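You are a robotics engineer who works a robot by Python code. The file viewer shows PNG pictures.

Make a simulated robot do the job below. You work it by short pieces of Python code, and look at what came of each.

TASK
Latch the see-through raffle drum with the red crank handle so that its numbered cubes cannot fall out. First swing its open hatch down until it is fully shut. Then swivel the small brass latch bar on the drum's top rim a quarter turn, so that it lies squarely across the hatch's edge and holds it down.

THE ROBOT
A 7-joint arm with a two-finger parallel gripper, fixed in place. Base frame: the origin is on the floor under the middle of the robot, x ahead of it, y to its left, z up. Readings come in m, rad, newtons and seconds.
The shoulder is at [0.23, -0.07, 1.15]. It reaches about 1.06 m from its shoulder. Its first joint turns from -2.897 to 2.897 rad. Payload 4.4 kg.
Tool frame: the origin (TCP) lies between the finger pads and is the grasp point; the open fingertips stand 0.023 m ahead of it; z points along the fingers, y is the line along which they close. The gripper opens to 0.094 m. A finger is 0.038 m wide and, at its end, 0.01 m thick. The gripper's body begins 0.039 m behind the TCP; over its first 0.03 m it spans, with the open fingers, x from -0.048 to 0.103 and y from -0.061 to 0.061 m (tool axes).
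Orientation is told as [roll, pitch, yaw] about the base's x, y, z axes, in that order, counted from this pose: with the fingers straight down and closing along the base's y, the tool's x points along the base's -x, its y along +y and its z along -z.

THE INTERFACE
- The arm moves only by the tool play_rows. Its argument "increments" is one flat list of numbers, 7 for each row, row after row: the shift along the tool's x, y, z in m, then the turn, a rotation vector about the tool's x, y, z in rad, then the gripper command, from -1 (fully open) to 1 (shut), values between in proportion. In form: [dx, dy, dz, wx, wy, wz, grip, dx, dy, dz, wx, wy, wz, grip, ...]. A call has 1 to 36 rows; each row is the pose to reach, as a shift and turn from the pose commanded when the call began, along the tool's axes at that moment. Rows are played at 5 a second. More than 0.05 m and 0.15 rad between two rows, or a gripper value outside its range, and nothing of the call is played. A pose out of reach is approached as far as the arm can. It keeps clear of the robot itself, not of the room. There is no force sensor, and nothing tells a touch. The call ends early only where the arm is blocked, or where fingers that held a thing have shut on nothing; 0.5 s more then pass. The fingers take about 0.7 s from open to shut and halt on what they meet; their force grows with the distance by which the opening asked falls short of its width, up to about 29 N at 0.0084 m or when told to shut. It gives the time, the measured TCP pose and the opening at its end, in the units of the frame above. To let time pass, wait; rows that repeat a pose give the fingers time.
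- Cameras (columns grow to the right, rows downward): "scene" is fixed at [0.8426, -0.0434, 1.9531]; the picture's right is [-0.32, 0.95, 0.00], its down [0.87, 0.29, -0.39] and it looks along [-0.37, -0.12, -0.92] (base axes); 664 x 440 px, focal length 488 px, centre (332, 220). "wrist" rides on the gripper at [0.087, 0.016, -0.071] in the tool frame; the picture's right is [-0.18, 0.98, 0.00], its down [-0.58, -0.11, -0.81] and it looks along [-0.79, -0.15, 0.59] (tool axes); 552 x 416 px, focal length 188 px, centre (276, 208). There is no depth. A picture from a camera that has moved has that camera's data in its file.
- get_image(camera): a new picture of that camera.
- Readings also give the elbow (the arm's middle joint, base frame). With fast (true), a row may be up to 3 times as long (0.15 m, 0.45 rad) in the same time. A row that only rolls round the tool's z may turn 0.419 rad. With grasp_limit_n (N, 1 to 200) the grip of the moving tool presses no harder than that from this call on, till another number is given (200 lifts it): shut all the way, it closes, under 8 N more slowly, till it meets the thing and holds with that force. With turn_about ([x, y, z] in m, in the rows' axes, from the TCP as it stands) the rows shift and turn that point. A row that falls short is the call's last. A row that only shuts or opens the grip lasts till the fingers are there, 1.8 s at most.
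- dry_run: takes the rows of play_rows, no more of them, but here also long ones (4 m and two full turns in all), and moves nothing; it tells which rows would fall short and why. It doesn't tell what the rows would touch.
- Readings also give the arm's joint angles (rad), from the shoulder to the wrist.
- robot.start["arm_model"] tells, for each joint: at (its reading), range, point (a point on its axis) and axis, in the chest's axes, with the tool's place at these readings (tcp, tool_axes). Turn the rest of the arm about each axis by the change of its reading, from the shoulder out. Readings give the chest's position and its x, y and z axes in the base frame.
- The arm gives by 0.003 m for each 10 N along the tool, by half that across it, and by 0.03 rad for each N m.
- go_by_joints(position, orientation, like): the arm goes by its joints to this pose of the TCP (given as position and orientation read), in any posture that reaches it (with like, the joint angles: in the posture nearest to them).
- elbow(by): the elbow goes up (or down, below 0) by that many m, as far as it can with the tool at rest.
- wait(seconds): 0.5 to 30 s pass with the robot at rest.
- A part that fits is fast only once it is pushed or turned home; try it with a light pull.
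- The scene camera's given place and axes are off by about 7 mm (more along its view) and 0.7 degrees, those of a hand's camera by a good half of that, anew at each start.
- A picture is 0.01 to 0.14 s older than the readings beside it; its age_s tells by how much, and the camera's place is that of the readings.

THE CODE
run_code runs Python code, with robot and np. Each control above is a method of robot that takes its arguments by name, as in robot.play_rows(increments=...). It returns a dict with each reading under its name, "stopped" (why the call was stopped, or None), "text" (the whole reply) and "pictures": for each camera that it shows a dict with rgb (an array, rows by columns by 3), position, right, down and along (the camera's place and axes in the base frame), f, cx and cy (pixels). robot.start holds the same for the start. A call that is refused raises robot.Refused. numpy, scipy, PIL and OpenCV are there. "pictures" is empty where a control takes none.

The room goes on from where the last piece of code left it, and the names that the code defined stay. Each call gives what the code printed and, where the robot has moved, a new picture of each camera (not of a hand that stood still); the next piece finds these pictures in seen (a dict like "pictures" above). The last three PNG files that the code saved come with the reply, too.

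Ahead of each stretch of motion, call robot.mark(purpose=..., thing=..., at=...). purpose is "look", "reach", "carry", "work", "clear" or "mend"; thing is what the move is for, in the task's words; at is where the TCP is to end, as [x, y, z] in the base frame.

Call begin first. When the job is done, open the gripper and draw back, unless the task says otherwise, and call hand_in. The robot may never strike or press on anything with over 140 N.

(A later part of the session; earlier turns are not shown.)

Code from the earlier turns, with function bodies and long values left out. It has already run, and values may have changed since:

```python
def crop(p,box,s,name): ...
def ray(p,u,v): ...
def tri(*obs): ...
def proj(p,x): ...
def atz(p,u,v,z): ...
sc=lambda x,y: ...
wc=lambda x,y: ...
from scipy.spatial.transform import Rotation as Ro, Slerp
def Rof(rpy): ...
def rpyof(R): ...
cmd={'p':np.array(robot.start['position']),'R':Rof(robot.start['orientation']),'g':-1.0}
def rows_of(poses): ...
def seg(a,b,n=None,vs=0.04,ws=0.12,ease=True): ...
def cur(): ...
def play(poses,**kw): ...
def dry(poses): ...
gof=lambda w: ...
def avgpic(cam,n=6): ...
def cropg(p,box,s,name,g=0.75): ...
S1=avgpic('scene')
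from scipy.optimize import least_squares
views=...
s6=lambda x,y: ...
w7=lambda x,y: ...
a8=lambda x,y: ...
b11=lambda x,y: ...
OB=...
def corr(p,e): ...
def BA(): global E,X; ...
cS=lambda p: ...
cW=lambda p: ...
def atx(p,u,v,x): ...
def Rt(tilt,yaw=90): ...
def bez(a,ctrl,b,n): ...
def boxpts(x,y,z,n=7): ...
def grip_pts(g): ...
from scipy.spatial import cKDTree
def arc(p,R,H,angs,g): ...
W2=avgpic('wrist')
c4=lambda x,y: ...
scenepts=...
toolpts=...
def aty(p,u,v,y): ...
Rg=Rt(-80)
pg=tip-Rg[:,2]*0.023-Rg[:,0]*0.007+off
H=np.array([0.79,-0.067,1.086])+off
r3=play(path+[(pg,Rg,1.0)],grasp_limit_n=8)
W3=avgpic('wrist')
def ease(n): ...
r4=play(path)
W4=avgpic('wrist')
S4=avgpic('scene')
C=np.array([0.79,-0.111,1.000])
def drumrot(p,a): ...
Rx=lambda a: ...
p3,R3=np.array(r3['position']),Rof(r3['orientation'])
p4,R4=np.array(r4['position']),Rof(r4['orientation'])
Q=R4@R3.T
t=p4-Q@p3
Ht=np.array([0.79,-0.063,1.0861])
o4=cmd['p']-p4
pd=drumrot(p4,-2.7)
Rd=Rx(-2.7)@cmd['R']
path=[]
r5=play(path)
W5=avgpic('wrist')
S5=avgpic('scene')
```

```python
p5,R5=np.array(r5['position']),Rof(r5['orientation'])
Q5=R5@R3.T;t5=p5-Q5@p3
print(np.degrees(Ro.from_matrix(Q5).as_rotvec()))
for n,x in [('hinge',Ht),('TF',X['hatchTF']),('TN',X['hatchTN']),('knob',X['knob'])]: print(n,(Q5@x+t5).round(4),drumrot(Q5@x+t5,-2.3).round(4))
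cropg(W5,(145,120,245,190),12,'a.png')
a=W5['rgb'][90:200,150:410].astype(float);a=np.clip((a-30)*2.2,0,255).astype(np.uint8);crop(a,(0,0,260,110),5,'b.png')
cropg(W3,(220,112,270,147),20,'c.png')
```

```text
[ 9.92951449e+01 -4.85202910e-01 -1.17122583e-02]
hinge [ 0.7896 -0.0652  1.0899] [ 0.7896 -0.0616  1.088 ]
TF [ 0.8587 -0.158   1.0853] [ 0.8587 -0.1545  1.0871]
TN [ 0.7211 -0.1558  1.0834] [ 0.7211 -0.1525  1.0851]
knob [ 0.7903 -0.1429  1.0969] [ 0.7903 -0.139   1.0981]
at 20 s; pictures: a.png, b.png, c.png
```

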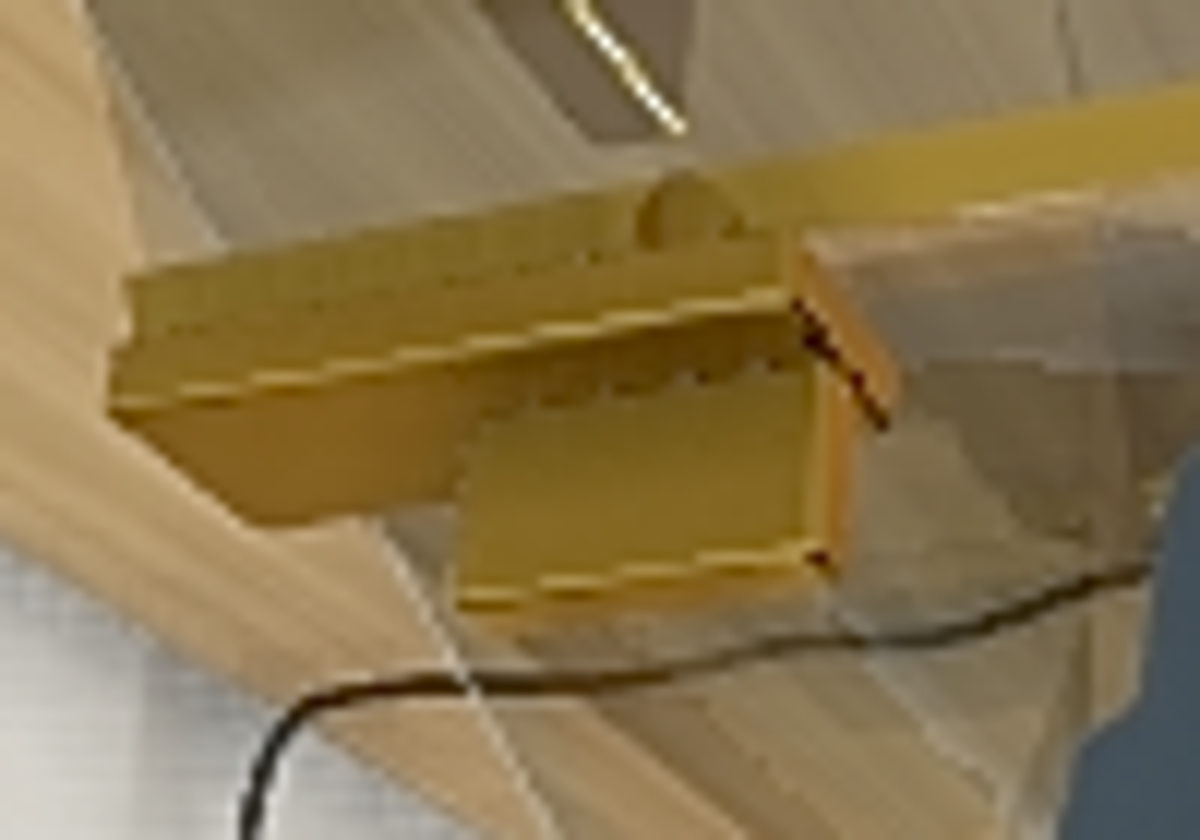

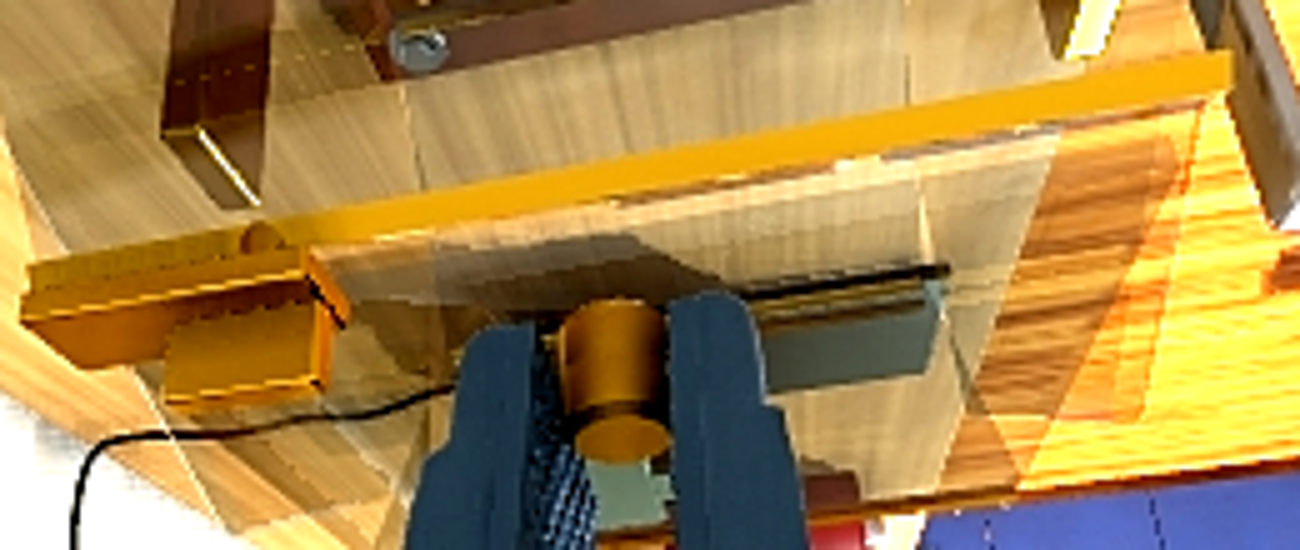

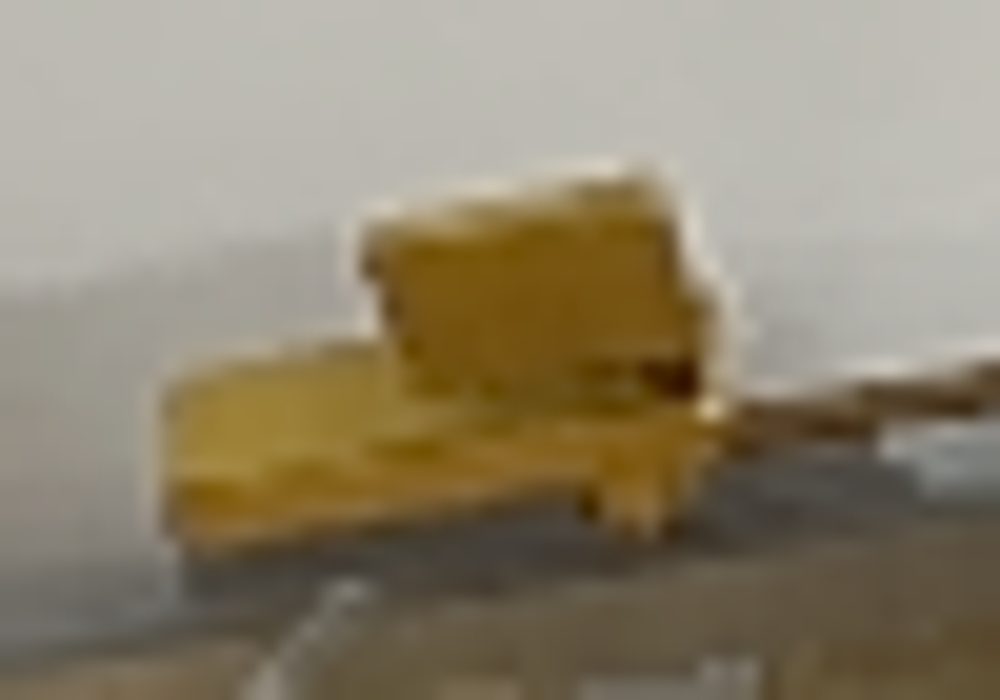

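```python
def indrum(p,a):
    q=dict(p);q['position']=drumrot(p['position'],-a)
    for k in ['right','down','along']:q[k]=Rx(-a)@p[k]
    return q
A4,A5=2.6,2.3
f2=lambda x,y:(cW(W2),220+x/20,85+y/20);f3=lambda x,y:(cW(W3),220+x/20,112+y/20)
f4=lambda x,y:(indrum(cW(W4),A4),150+x/12,105+y/12);f5=lambda x,y:(indrum(cW(W5),A5),145+x/12,120+y/12);fs=lambda x,y:(cS(S1),255+x/18,360+y/18)
L={'FTF':[f2(362,245),f3(362,228),f4(428,537),f5(466,617)],'FTN':[f2(640,185),f3(662,180),f4(770,482),f5(820,560)],
'farO':[f2(170,390),f3(165,385),f4(108,358),f5(110,410),fs(158,742)],'farI':[f2(175,505),f3(168,495),f4(243,515),f5(258,528),fs(270,782)],
'nearO':[f4(755,232),f5(790,295),fs(300,335)],'nearI':[f2(690,425),f3(712,410),f4(838,405),f5(886,430),fs(410,378)]}
for n,o in L.items():
    x,e=tri(*o);print(n,x,e,drumrot(x,A5).round(4))
print('post',aty(*f5(688,175),-0.1665),aty(*f4(665,163),-0.1665),aty(*f3(635,520),-0.1605),aty(*f2(622,505),-0.1605))
print('rimN',tri((cW(W2),150+727/4,40+208/4),(cW(W3),150+747/4,70+200/4),(indrum(cW(W4),A4),330+462/8,65+185/8),(indrum(cW(W5),A5),330+530/8,65+312/8)))
print('hingeN',tri((cW(W2),150+786/4,40+491/4),(cW(W3),150+823/4,70+489/4),(indrum(cW(W4),A4),330+190/8,65+1006/8)))
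```

```text
FTF [ 0.8424 -0.1613  1.1078] [0.0005, 0.001, 0.0007, 0.0004] [ 0.8424 -0.1656  1.1057]
FTN [ 0.8234 -0.1614  1.1077] [0.0003, 0.0005, 0.0006, 0.0005] [ 0.8234 -0.1657  1.1056]
farO [ 0.8608 -0.1668  1.0956] [0.0006, 0.0008, 0.0013, 0.0004, 0.002] [ 0.8608 -0.1706  1.0933]
farI [ 0.8603 -0.156   1.096 ] [0.0007, 0.0001, 0.0012, 0.0001, 0.0017] [ 0.8603 -0.1598  1.0941]
nearO [ 0.8226 -0.1681  1.0973] [0.0009, 0.0004, 0.001] [ 0.8226 -0.172   1.0949]
nearI [ 0.8238 -0.1559  1.0954] [0.0013, 0.0002, 0.0008, 0.0005, 0.0019] [ 0.8238 -0.1597  1.0935]
post [ 0.8293 -0.1665  1.0871] [ 0.8287 -0.1665  1.0892] [ 0.8327 -0.1605  1.0835] [ 0.8319 -0.1605  1.0841]
rimN (array([ 0.7202, -0.1632,  1.0867]), [0.0009, 0.0005, 0.0007, 0.0009])
hingeN (array([ 0.7204, -0.0563,  1.0872]), [0.0008, 0.0007, 0.0008])
at 20 s; pictures: none, as the robot has not moved
```

```python
g_open=gof(0.028)
prel=cmd['p']+[0,-0.0018,0.0038]
robot.mark(purpose="clear",thing="the hatch's brass knob",at=[float(v) for v in prel])
play([(prel,cmd['R'],1.0),(prel,cmd['R'],g_open)])
piv=np.array([0.8305,-0.1617,1.0957])
off=np.array([0.0012,0.0006,-0.0008])
above=drumrot(piv+[0,0,0.023+0.027],A5)+off
path=bez(cur(),[prel+[0,-0.003,0.045],[0.80,-0.16,1.165]],(above,Rt(A5,0),g_open),18)
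obs=cKDTree(np.vstack([drumrot(boxpts((.823,.861),(-.168,-.156),(1.085,1.096),12),A5),drumrot(boxpts((.823,.843),(-.164,-.159),(1.096,1.108),8),A5),drumrot(boxpts((.783,.799),(-.147,-.131),(1.088,1.108),8),A5)]))
print([float(round(obs.query(p+grip_pts(g)@R.T)[0].min(),3)) for p,R,g in path])
dry(path)
```

```text
time: 20.3
position: [0.7909, -0.1438, 1.1204]
orientation: [0.002, -0.341, 1.571]
finger_gap: 0.0274
joint angles: [0.831, 0.606, 0.805, 1.869, -0.112, 0.869, -1.613]
elbow: [0.4528, -0.2625, 1.5161]
joints allow a turn about the tool's z of: [5.585, -2.269]
chest position: [0.2315, -0.0003, 1.1491]
chest axes: [[1.0, 0.0001, -0.0014], [-0.0001, 1.0, 0.0006], [0.0014, -0.0006, 1.0]]
cmd [ 0.7919 -0.1432  1.1195] [ 0.    -0.342  1.571]
[0.005, 0.005, 0.004, 0.006, 0.009, 0.015, 0.019, 0.023, 0.026, 0.027, 0.027, 0.025, 0.023, 0.021, 0.019, 0.019, 0.018, 0.018]
every row is in reach
at 20 s; pictures: scene, wrist
```

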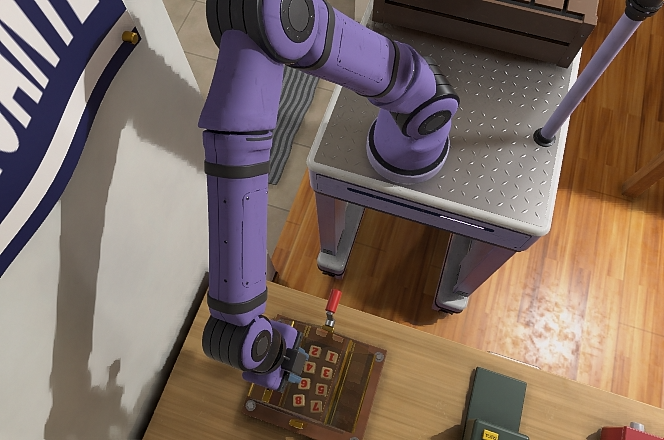

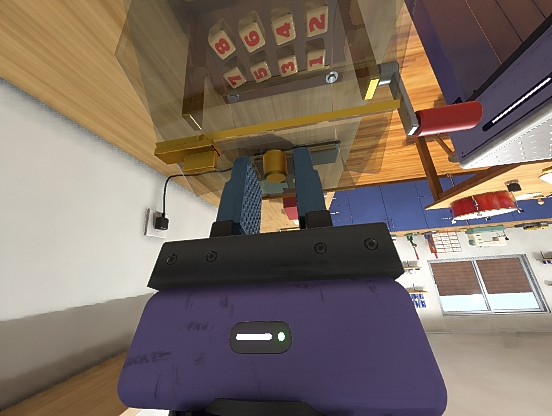

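```python
robot.mark(purpose="reach",thing="the brass latch bar",at=[float(v) for v in above])
r6=play(path)
W6=avgpic('wrist');S6=avgpic('scene')
cropg(W6,(200,20,440,240),5,'a.png')
cropg(S6,(240,290,440,440),6,'b.png')
cropg(W6,(235,105,325,195),12,'c.png')
for n,x in [('FTF',[0.8424,-0.1614,1.1077]),('FTN',[0.8234,-0.1614,1.1077]),('piv',piv),('knobtip',[0.791,-0.139,1.107])]:print(n,(proj(cW(W6),drumrot(x,A5))-[235,105])*12)
```

```text
time: 24.3
position: [0.8315, -0.1673, 1.1426]
orientation: [0.042, 0.001, 0.001]
finger_gap: 0.0274
joint angles: [0.367, 0.501, 0.258, 1.742, -0.103, 0.922, -0.077]
elbow: [0.4776, -0.152, 1.5393]
joints allow a turn about the tool's z of: [4.014, -3.665]
chest position: [0.2316, -0.0002, 1.1491]
chest axes: [[1.0, 0.0, -0.0015], [0.0, 1.0, 0.0005], [0.0015, -0.0005, 1.0]]
cmd [ 0.8317 -0.1669  1.1427] [0.04 0.   0.  ]
FTF [531.16261994 740.9761106 ]
FTN [478.84102214 502.06665537]
piv [494.23374216 480.57574929]
knobtip [ 819.16483743 -154.7191546 ]
at 24 s; pictures: scene, wrist, a.png, b.png, c.png
```

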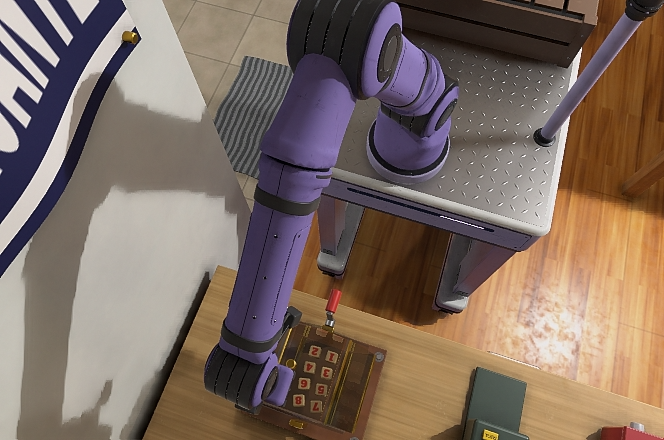

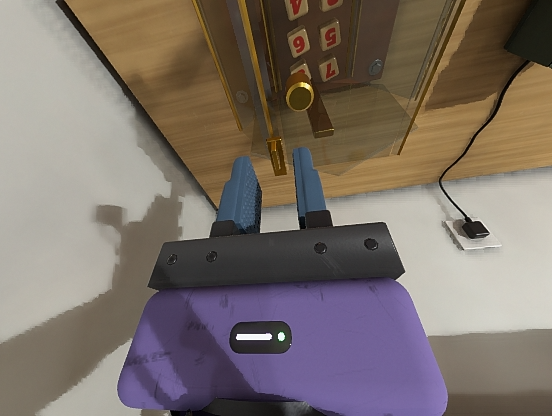

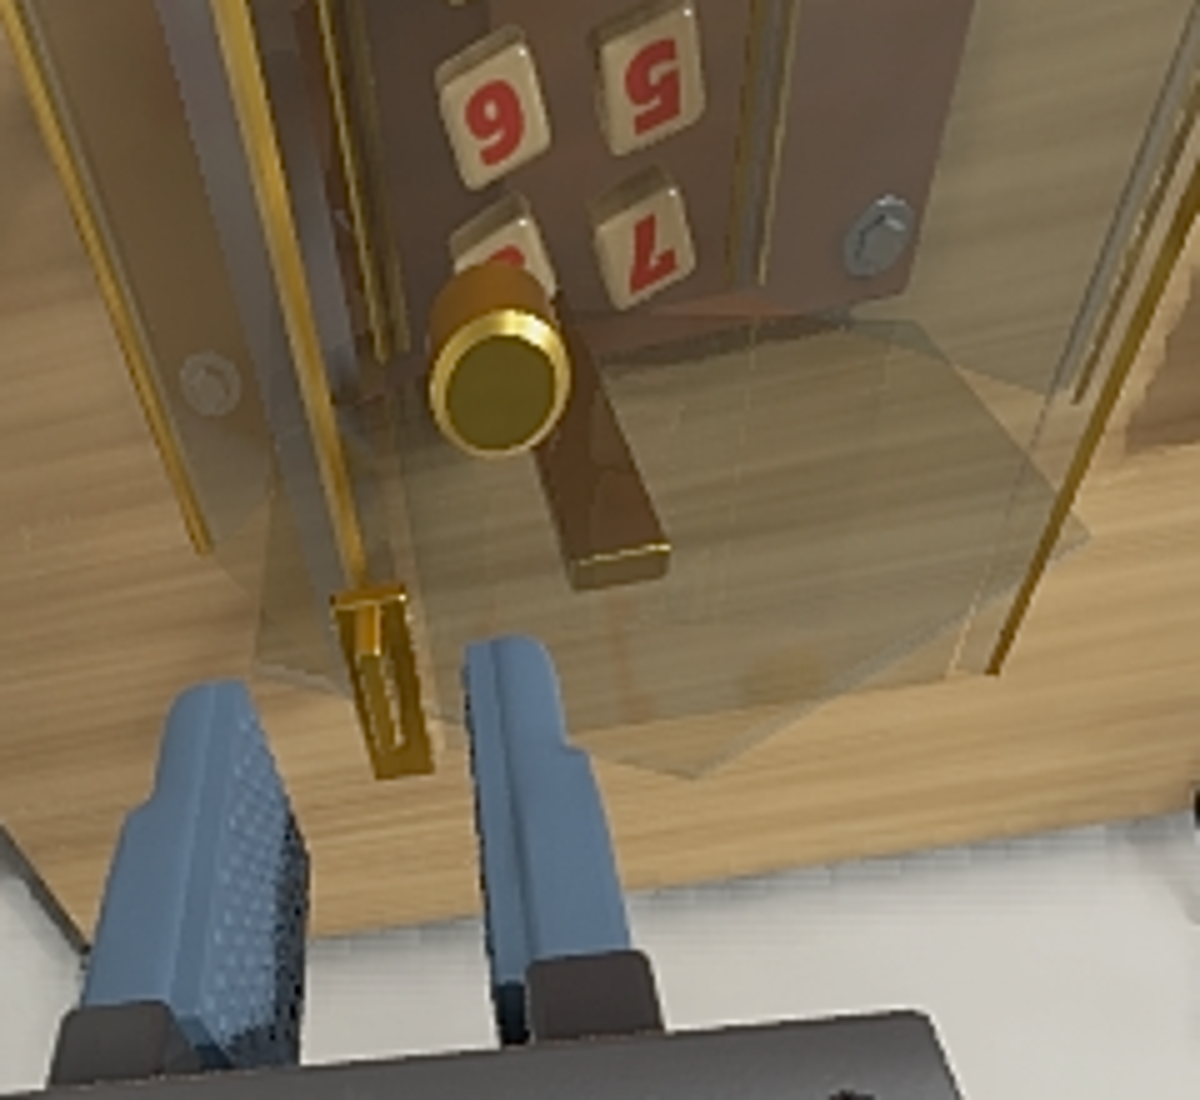

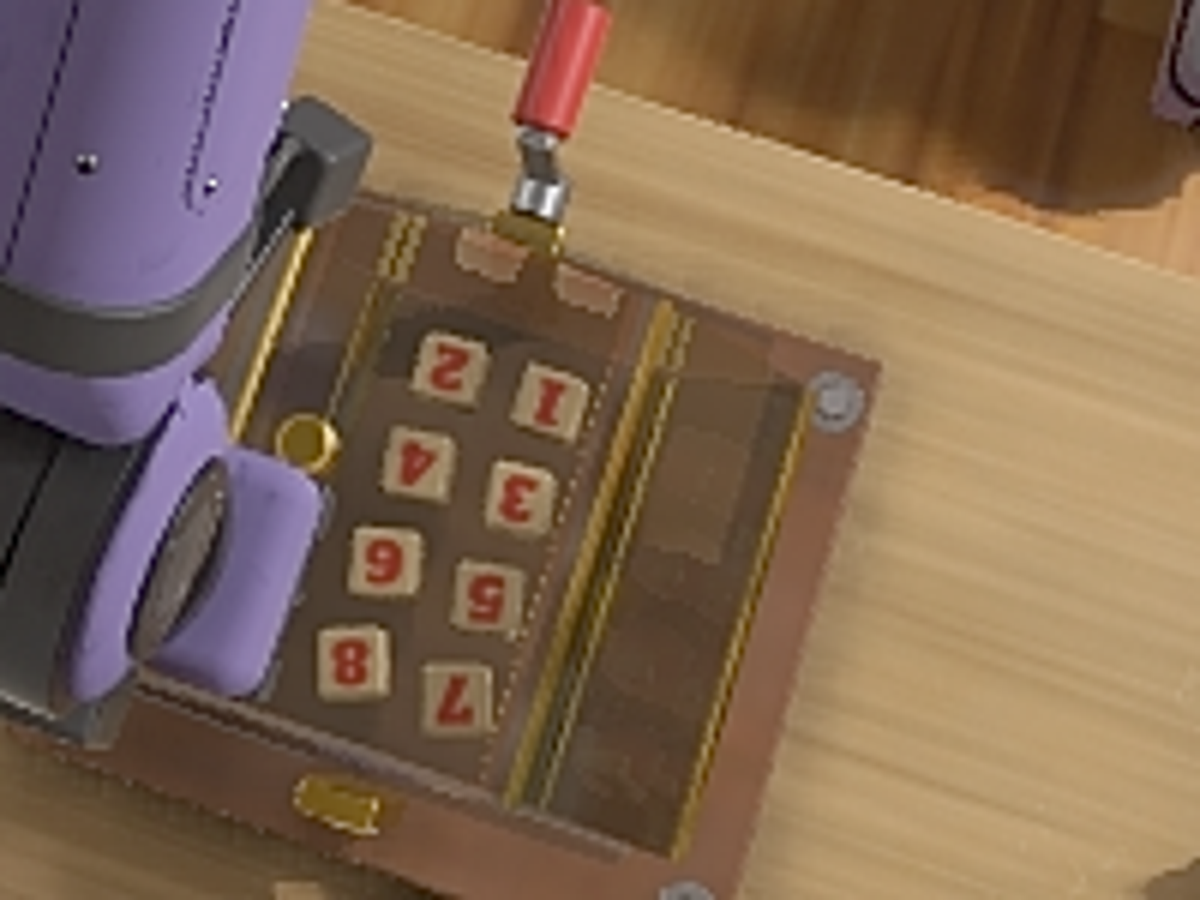

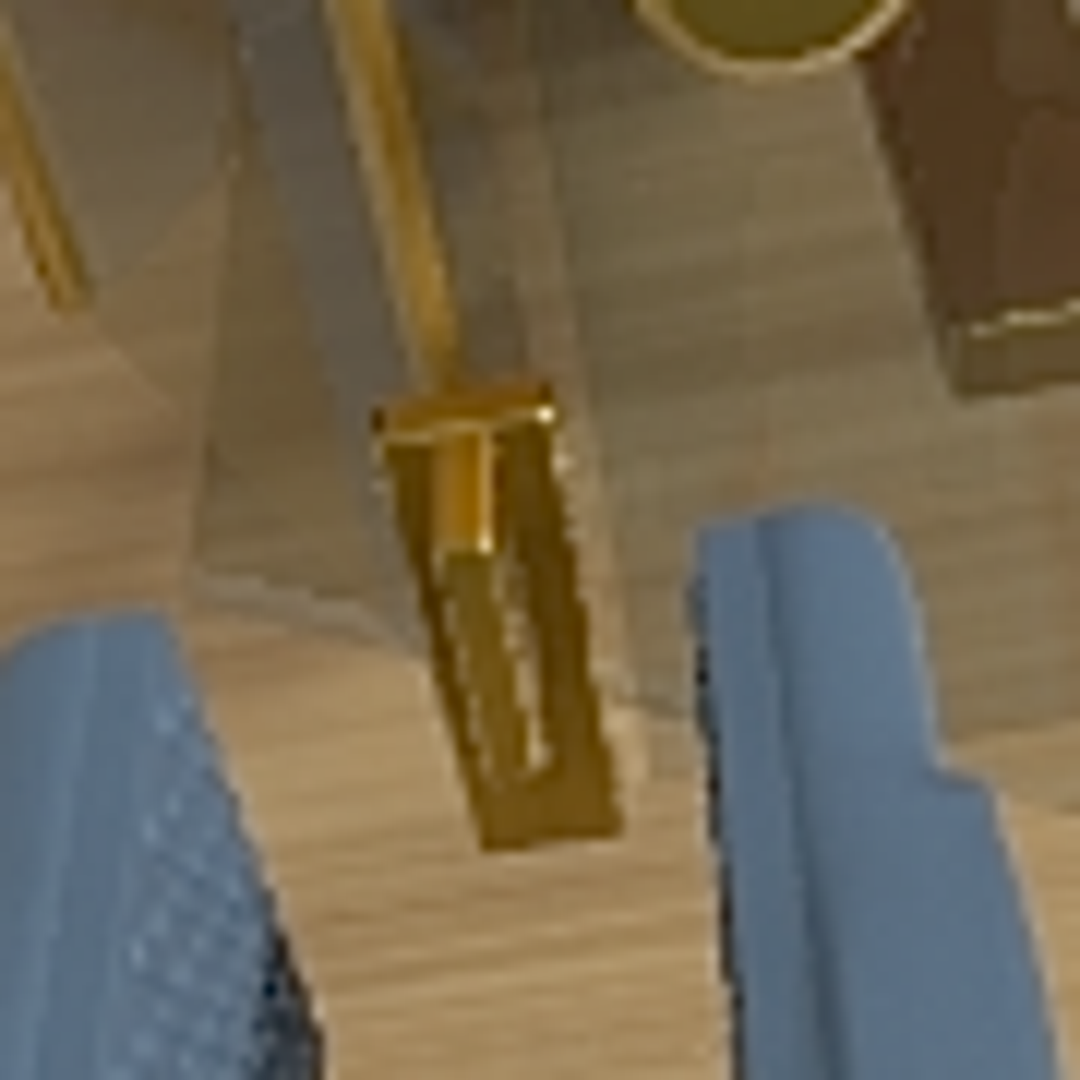

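```python
pose=lambda r:(np.array(r['position']),Rof(r['orientation']))
views.update({'W3':(W3,pose(r3)),'W4':(W4,pose(r4)),'W5':(W5,pose(r5)),'W6':(W6,pose(r6)),'S4':(S4,None),'S5':(S5,None)})
g2=lambda x,y:('W2',220+x/20,85+y/20);g3=lambda x,y:('W3',220+x/20,112+y/20)
g4=lambda x,y:('W4',150+x/12,105+y/12);g5=lambda x,y:('W5',145+x/12,120+y/12);g6=lambda x,y:('W6',235+x/12,105+y/12)
h3=lambda x,y:('W3',150+x/4,70+y/4);h4=lambda x,y:('W4',150+x/4,70+y/4);h5=lambda x,y:('W5',140+x/4,70+y/4);h6=lambda x,y:('W6',200+x/5,20+y/5)
t4=lambda x,y:('S4',240+x/6,290+y/6);t5_=lambda x,y:('S5',240+x/6,290+y/6)
O2={k:list(v) for k,v in OB.items()}
O2.update({'FTF':[g2(362,245),g3(362,228),g4(428,537),g5(466,617),g6(518,780)],'FTN':[g2(640,185),g3(662,180),g4(770,482),g5(820,560),g6(465,550)],
'farO':[g2(170,390),g3(165,385),g4(108,358),g5(110,410),g6(483,853)],'farI':[g2(175,505),g3(168,495),g4(243,515),g5(258,528),g6(626,835)],
'nearO':[g4(755,232),g5(790,295),g6(382,440)],'nearI':[g2(690,425),g3(712,410),g4(838,405),g5(886,430),g6(550,412)],
'scFR':[a8(958,880),h5(375,120),h6(879,236)]})
for n,l in {'rimN':[h3(747,200),('W4',330+462/8,65+185/8),('W5',330+530/8,65+312/8)],'hingeN':[h3(823,489),('W4',330+190/8,65+1006/8),t4(660,302),t5_(662,303)],
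'hingeF':[h3(290,553),h4(305,541),h5(345,533),h6(992,675),t4(511,800),t5_(513,801)],'LF':[h6(204,553)],'scFL':[h6(210,384)],'scNR':[h4(718,135),h5(765,41)],'post':[h6(620,568)],'peakF':[h6(696,778),h3(276,372)],
'c6':[h6(495,122),t4(388,563),t5_(386,562)],'c5':[h6(653,86),h4(460,93),t4(490,598),t5_(488,598)],'c7':[h6(648,252),h4(366,108),h5(380,53),t4(458,702),t5_(457,701)],
'c1':[h4(659,50),t4(552,403),t5_(550,403)],'c3':[h4(558,71),t4(522,500),t5_(520,500)],'c2':[t4(453,370),t5_(451,369)],'c8':[t4(354,664),t5_(352,663)]}.items(): O2[n]+=l
static={'scNL','scNR','scFL','scFR','plNL','plNR','post','corner'}
names=list(O2)
x0=np.concatenate([E,[2.7,2.3]]+[X[n] if n in X else tri(*[(cW(views[v][0]),u,w) for v,u,w in O2[n]])[0] for n in names])
def res2(x,wt=1.5):
    cams={k:corr(v[0],x[:6] if k[0]=='S' else x[6:12]) for k,v in views.items()}
    dc={k:indrum(c,{'4':x[12],'5':x[13],'6':x[13]}.get(k[-1],0)) for k,c in cams.items()}
    o=[x[:3]/np.array([.005,.005,.009]),x[3:6]/0.009,x[6:9]/np.array([.003,.003,.005]),x[9:12]/0.005]
    for i,n in enumerate(names):
        for v,u,w in O2[n]: o.append((proj((cams if n in static else dc)[v],x[14+3*i:17+3*i])-[u,w])/0.6)
    tp,tR=views['W1'][1]
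    for q,uv in toolpts:o.append((proj(cams['W1'],tp+tR@q)-uv)/wt)
    for q,uv in scenepts:o.append((proj(cams['S'],q)-uv)/1.2)
    return np.concatenate(o)
for wt in [50,2.0]:
    s=least_squares(res2,x0,loss='soft_l1',args=(wt,),x_scale='jac',max_nfev=40)
    X2={n:s.x[14+3*i:17+3*i] for i,n in enumerate(names)}
    print(s.x[:14].round(4),s.cost,len(s.fun));print((s.fun[-22:-8]*wt).round(1))
    for n in ['FTF','FTN','farO','farI','nearO','nearI','rimN','hingeN','hingeF','post','knob','peakF']:print(n,X2[n].round(4),drumrot(X2[n],s.x[13]).round(4))
```

```text
[-4.5000e-03 -2.1000e-03 -1.3400e-02 -1.4100e-02 -3.6000e-03  1.1400e-02
 -1.9000e-03  4.0000e-04 -1.1500e-02 -9.8000e-03  7.9000e-03  2.0000e-04
  2.4700e+00  2.4665e+00] 69.36064460368597 330
[ 3.6 -0.1  2.7 -0.6 -2.   1.6 -1.3  3.4  2.1 -0.2  2.   1.2 -1.   1.2]
FTF [ 0.844  -0.1635  1.1077] [ 0.844  -0.168   1.1053]
FTN [ 0.8246 -0.1635  1.1076] [ 0.8246 -0.1681  1.1053]
farO [ 0.8623 -0.1685  1.0954] [ 0.8623 -0.1725  1.0929]
farI [ 0.862  -0.1575  1.0959] [ 0.862  -0.1615  1.0938]
nearO [ 0.8244 -0.1686  1.0953] [ 0.8244 -0.1727  1.0927]
nearI [ 0.8248 -0.1573  1.0953] [ 0.8248 -0.1614  1.0932]
rimN [ 0.7185 -0.1653  1.086 ] [ 0.7185 -0.169   1.0836]
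hingeN [ 0.7193 -0.0568  1.0869] [ 0.7193 -0.0606  1.0891]
hingeF [ 0.8637 -0.0567  1.0878] [ 0.8637 -0.0605  1.0901]
post [ 0.8808 -0.111   1.014 ] [ 0.8808 -0.1116  1.014 ]
knob [ 0.7914 -0.0434  1.164 ] [ 0.7914 -0.0505  1.1667]
peakF [ 0.8678 -0.1103  1.1009] [ 0.8678 -0.1147  1.1008]
[-4.6000e-03 -2.0000e-03 -1.3400e-02 -1.4100e-02 -3.5000e-03  1.1500e-02
 -1.9000e-03  5.0000e-04 -1.1300e-02 -9.3000e-03  7.8000e-03  2.0000e-04
  2.4824e+00  2.4845e+00] 74.17509508825361 330
[ 3.5 -0.1  2.6 -0.6 -1.9  1.4 -1.3  3.4  2.  -0.3  2.   1.2 -1.   1. ]
FTF [ 0.8439 -0.1633  1.1077] [ 0.8439 -0.168   1.1054]
FTN [ 0.8246 -0.1634  1.1077] [ 0.8246 -0.168   1.1053]
farO [ 0.8622 -0.1684  1.0955] [ 0.8622 -0.1724  1.0929]
farI [ 0.8619 -0.1574  1.096 ] [ 0.8619 -0.1615  1.0939]
nearO [ 0.8244 -0.1686  1.0954] [ 0.8244 -0.1727  1.0929]
nearI [ 0.8247 -0.1572  1.0954] [ 0.8247 -0.1613  1.0933]
rimN [ 0.7185 -0.1652  1.0861] [ 0.7185 -0.1689  1.0837]
hingeN [ 0.7193 -0.0568  1.0869] [ 0.7193 -0.0606  1.0891]
hingeF [ 0.8636 -0.0567  1.0878] [ 0.8636 -0.0606  1.0901]
post [ 0.8808 -0.111   1.014 ] [ 0.8808 -0.1116  1.014 ]
knob [ 0.7914 -0.0434  1.1638] [ 0.7914 -0.0506  1.1666]
peakF [ 0.8678 -0.1103  1.1009] [ 0.8678 -0.1147  1.1008]
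at 24 s; pictures: none, as the robot has not moved
```

```python
def projk(p,x,k):
    d=np.array(x)-p['position'];z=d@p['along'];m=np.array([d@p['right'],d@p['down']])/z
    return np.array([p['cx'],p['cy']])+k[2:4]+p['f']*(1+k[0])*m*(1+k[1]*(m@m))
def res3(x):
    kw=x[-4:];ks=x[-8:-4]
    cams={k:corr(v[0],x[:6] if k[0]=='S' else x[6:12]) for k,v in views.items()}
    dc={k:indrum(c,{'4':x[12],'5':x[13],'6':x[13]}.get(k[-1],0)) for k,c in cams.items()}
    o=[x[:3]/np.array([.005,.005,.009]),x[3:6]/0.009,x[6:9]/np.array([.003,.003,.005]),x[9:12]/0.005,kw/[.03,.05,2,2],ks/[.02,.05,2,2]]
    for i,n in enumerate(names):
        for v,u,w in O2[n]: o.append((projk((cams if n in static else dc)[v],x[14+3*i:17+3*i],ks if v[0]=='S' else kw)-[u,w])/0.6)
    tp,tR=views['W1'][1]
    for q,uv in toolpts:o.append((projk(cams['W1'],tp+tR@q,kw)-uv)/2)
    for q,uv in scenepts:o.append((projk(cams['S'],q,ks)-uv)/1.2)
    return np.concatenate(o)
s3=least_squares(res3,np.concatenate([s.x,np.zeros(8)]),loss='soft_l1',x_scale='jac',max_nfev=40)
X3={n:s3.x[14+3*i:17+3*i] for i,n in enumerate(names)}
np.set_printoptions(suppress=True)
print(s3.x[:14].round(4),s3.x[-8:].round(4),s3.cost);print((s3.fun[-22:-8]*2).round(1))
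for n in ['FTF','FTN','farO','farI','nearO','nearI','rimN','hingeN','hingeF','post','knob','peakF','LN','LF','RN','RF']:print(n,X3[n].round(4),drumrot(X3[n],s3.x[13]).round(4))
```

```text
[-0.0051  0.0016 -0.0012 -0.0109 -0.0019  0.0116 -0.002   0.0006 -0.0122
  0.001   0.0065 -0.0004  2.5672  2.5418] [-0.0052 -0.07    0.461   0.1576  0.0093 -0.0023 -0.4068 -1.8106] 65.13531000048278
[ 3.5 -0.2  2.4 -0.7 -2.1  1.5 -1.2  3.3  2.  -0.3  1.9  1.1 -1.   1. ]
FTF [ 0.8439 -0.1633  1.1079] [ 0.8439 -0.168   1.1055]
FTN [ 0.8246 -0.1633  1.1078] [ 0.8246 -0.1681  1.1054]
farO [ 0.8623 -0.1683  1.0956] [ 0.8623 -0.1725  1.0929]
farI [ 0.8619 -0.1573  1.0961] [ 0.8619 -0.1615  1.0939]
nearO [ 0.8245 -0.1685  1.0954] [ 0.8245 -0.1727  1.0928]
nearI [ 0.8248 -0.1571  1.0954] [ 0.8248 -0.1613  1.0933]
rimN [ 0.7182 -0.1653  1.0861] [ 0.7182 -0.1691  1.0836]
hingeN [ 0.7192 -0.0569  1.0867] [ 0.7192 -0.0608  1.089 ]
hingeF [ 0.8636 -0.0565  1.0877] [ 0.8636 -0.0605  1.09  ]
post [ 0.882  -0.1107  1.0125] [ 0.882  -0.1113  1.0125]
knob [ 0.7913 -0.0435  1.1637] [ 0.7913 -0.0508  1.1666]
peakF [ 0.8677 -0.1102  1.1009] [ 0.8677 -0.1147  1.1008]
LN [ 0.7172 -0.2113  1.0035] [ 0.7172 -0.2114  0.9991]
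LF [ 0.8631 -0.2123  1.0066] [ 0.8631 -0.2125  1.0021]
RN [ 0.7195 -0.0085  0.995 ] [ 0.7195 -0.0084  0.9995]
RF [ 0.8641 -0.0087  1.0018] [ 0.8641 -0.0088  1.0064]
at 24 s; pictures: none, as the robot has not moved
```

```python
E=s.x[:12];A4=A5=2.5
print('post',aty(*f5(688,175),-0.1665),aty(*f4(665,163),-0.1665),aty(*f3(635,520),-0.1615),aty(*f2(622,505),-0.1615))
piv=np.array([0.8312,-0.163,1.0956])
off=cmd['p']-np.array(r6['position'])
pl=drumrot(piv+[0,0,0.023+0.0025],A5)+off
Rl=Rt(A5,0)
robot.mark(purpose="reach",thing="the brass latch bar",at=[float(v) for v in pl])
r7=play(seg(cur(),(pl,Rl,gof(0.02)),n=6)+[(pl,Rl,1.0)],grasp_limit_n=15)
W7=avgpic('wrist');S7=avgpic('scene')
cropg(W7,(200,40,440,260),5,'a.png')
cropg(S7,(240,290,440,440),6,'b.png')
cropg(W7,(235,135,325,225),12,'c.png')
```

```text
post [ 0.8319 -0.1665  1.085 ] [ 0.8318 -0.1665  1.0851] [ 0.8333 -0.1615  1.0839] [ 0.8323 -0.1615  1.0849]
time: 26.8
position: [0.829, -0.168, 1.1205]
orientation: [0.051, -0.003, 0.003]
finger_gap: 0.0037
joint angles: [0.367, 0.527, 0.255, 1.765, -0.105, 0.871, -0.079]
elbow: [0.4864, -0.1537, 1.5339]
joints allow a turn about the tool's z of: [4.014, -3.665]
chest position: [0.2315, 0.0, 1.1491]
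chest axes: [[1.0, 0.0, -0.0014], [0.0, 1.0, 0.0004], [0.0014, -0.0004, 1.0]]
cmd [ 0.8314 -0.1678  1.1189] [0.044 0.    0.   ]
at 27 s; pictures: scene, wrist, a.png, b.png, c.png
```

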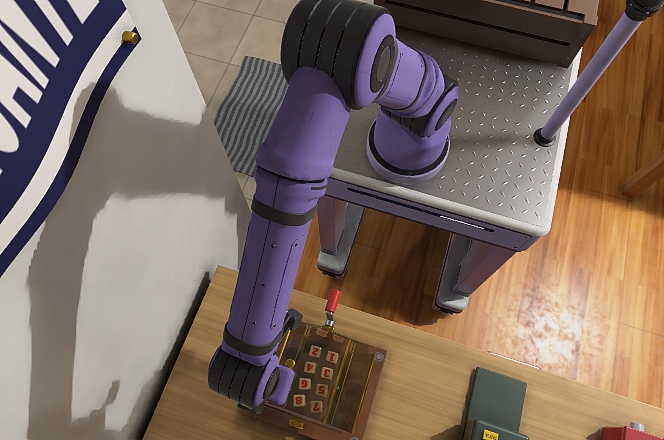

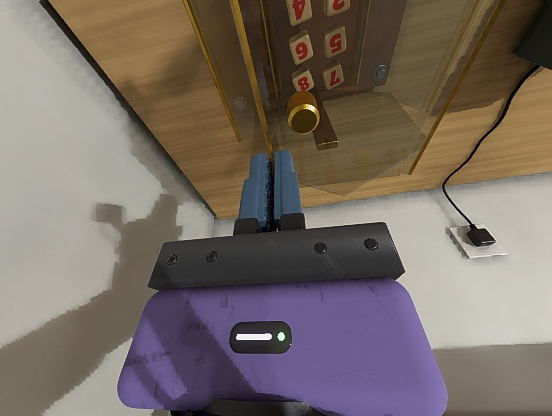

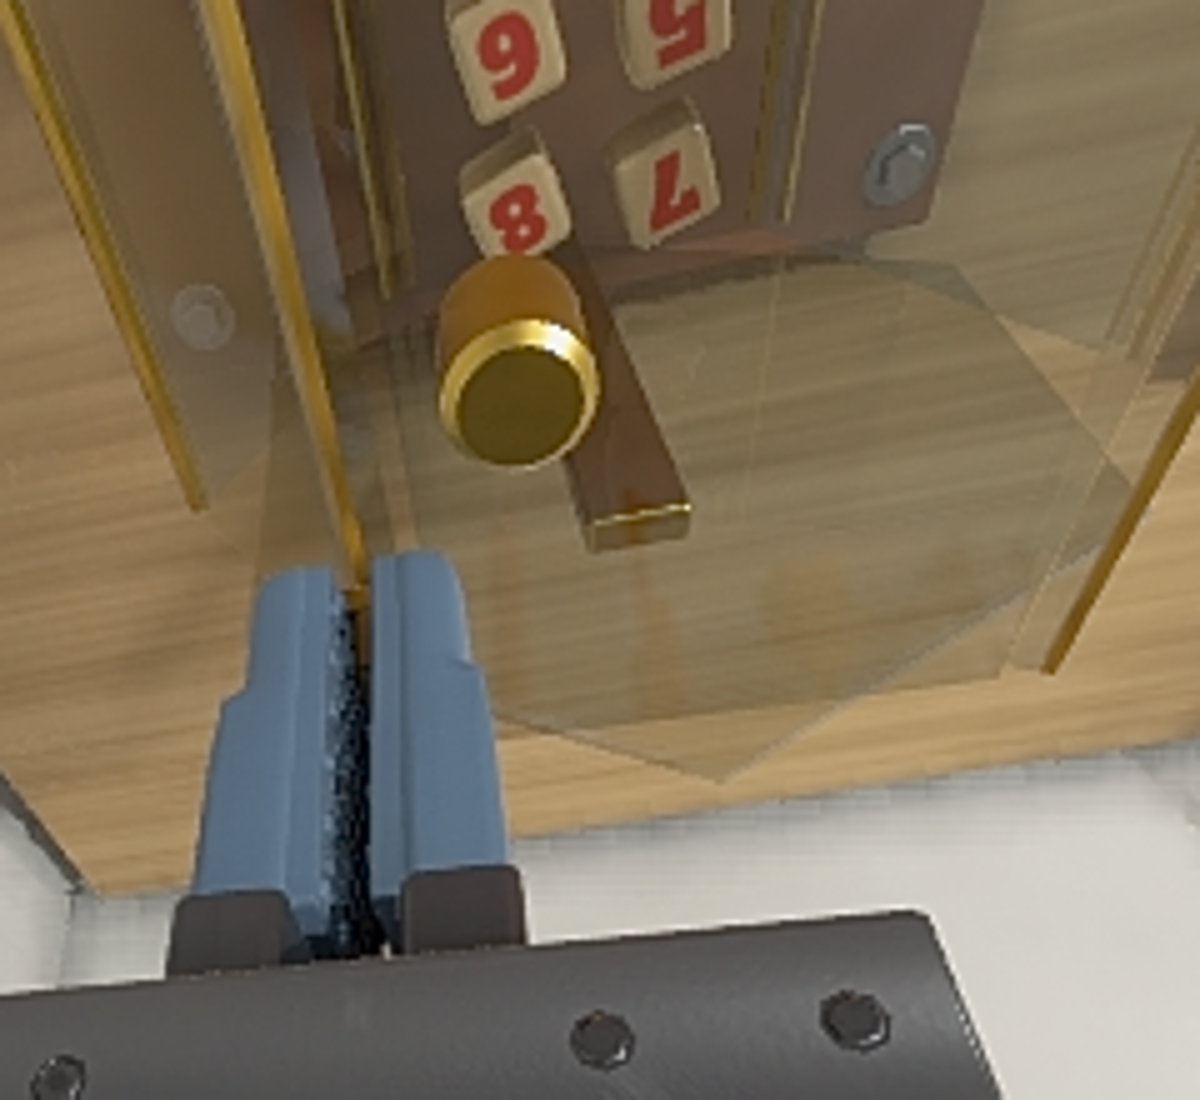

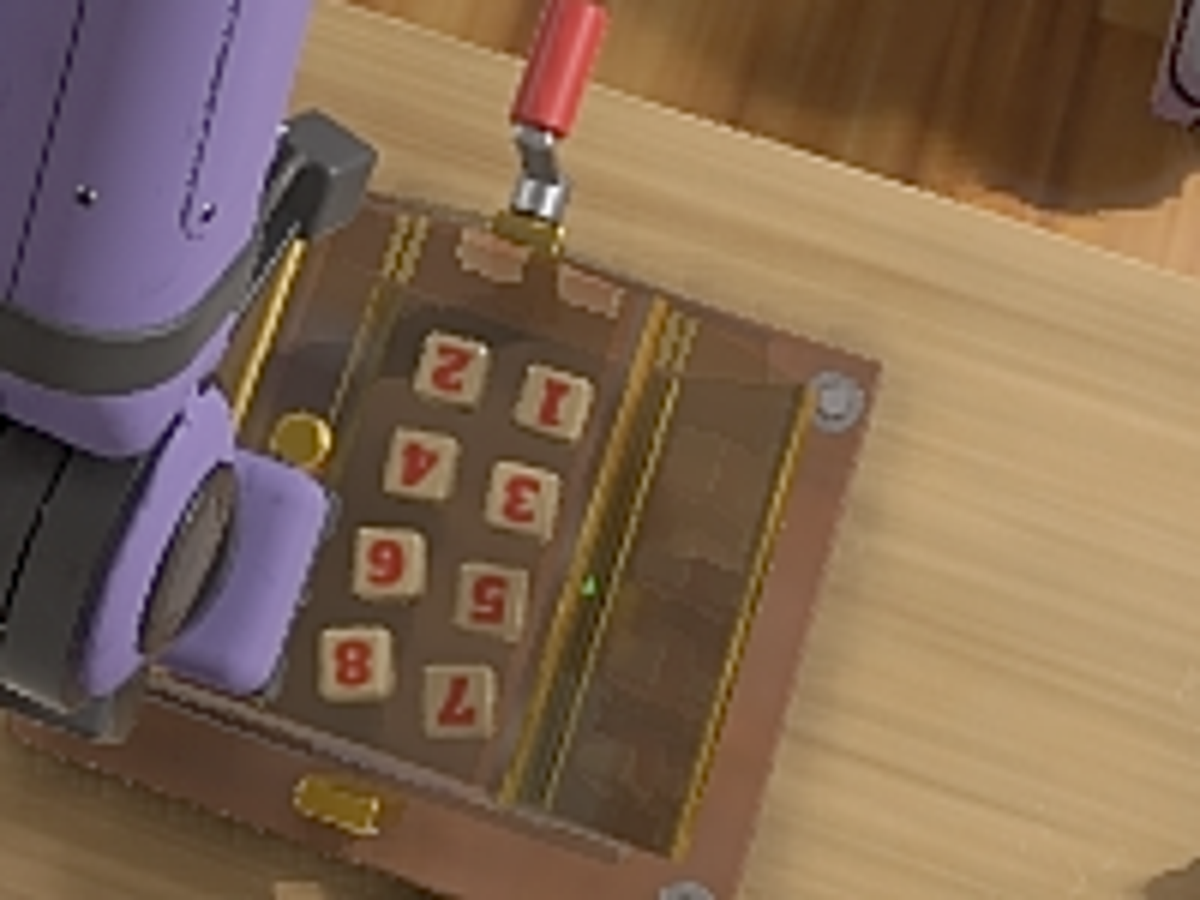

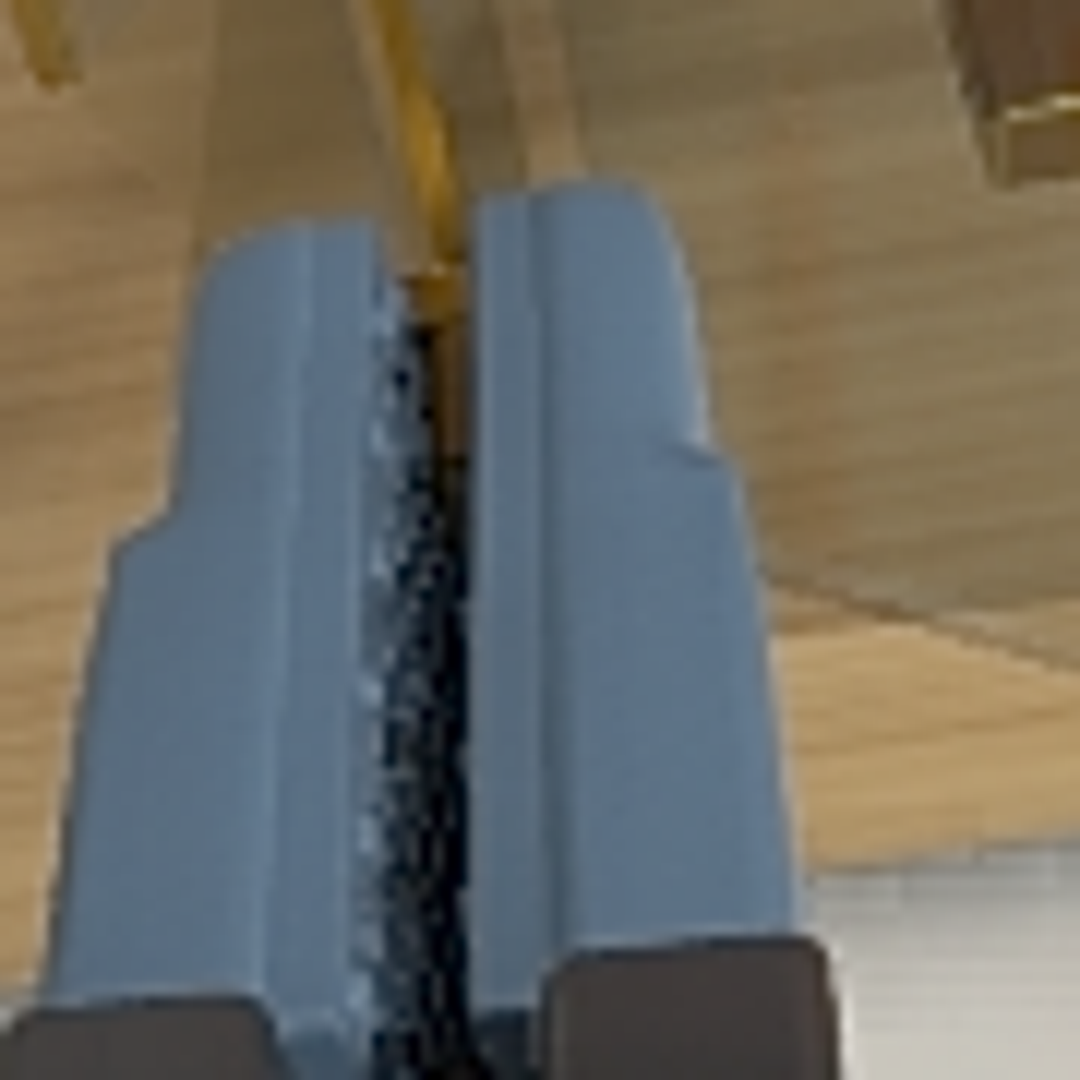

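```python
Rz=lambda a:Ro.from_euler('z',a,degrees=True).as_matrix()
d=np.array([-0.0026,0,0]);pc=cmd['p']-d
path=[]
for u in ease(16):
    a=2.5+0.3*u
    path.append((pc+Rx(a)@Rz(90*u)@d+np.array([-0.001*u,0,0.0003*u]),Rt(a,90*u),1.0))
robot.mark(purpose="work",thing="the brass latch bar",at=[float(v) for v in path[-1][0]])
r8=play(path)
W8=avgpic('wrist');S8=avgpic('scene')
cropg(W8,(180,80,460,250),4,'a.png')
cropg(S8,(240,290,440,440),6,'b.png')
cropg(W8,(235,125,325,215),12,'c.png')
```

```text
time: 30.6
position: [0.8307, -0.1696, 1.1177]
orientation: [0.005, -0.055, 1.573]
finger_gap: 0.0037
joint angles: [0.648, 0.606, 0.646, 1.759, -0.377, 0.922, -1.426]
elbow: [0.4769, -0.2261, 1.5161]
joints allow a turn about the tool's z of: [5.585, -2.094]
chest position: [0.2313, -0.0001, 1.1491]
chest axes: [[1.0, 0.0, -0.0012], [0.0, 1.0, 0.0005], [0.0012, -0.0005, 1.0]]
cmd [ 0.833  -0.1704  1.119 ] [ 0.    -0.049  1.571]
at 31 s; pictures: scene, wrist, a.png, b.png, c.png
```

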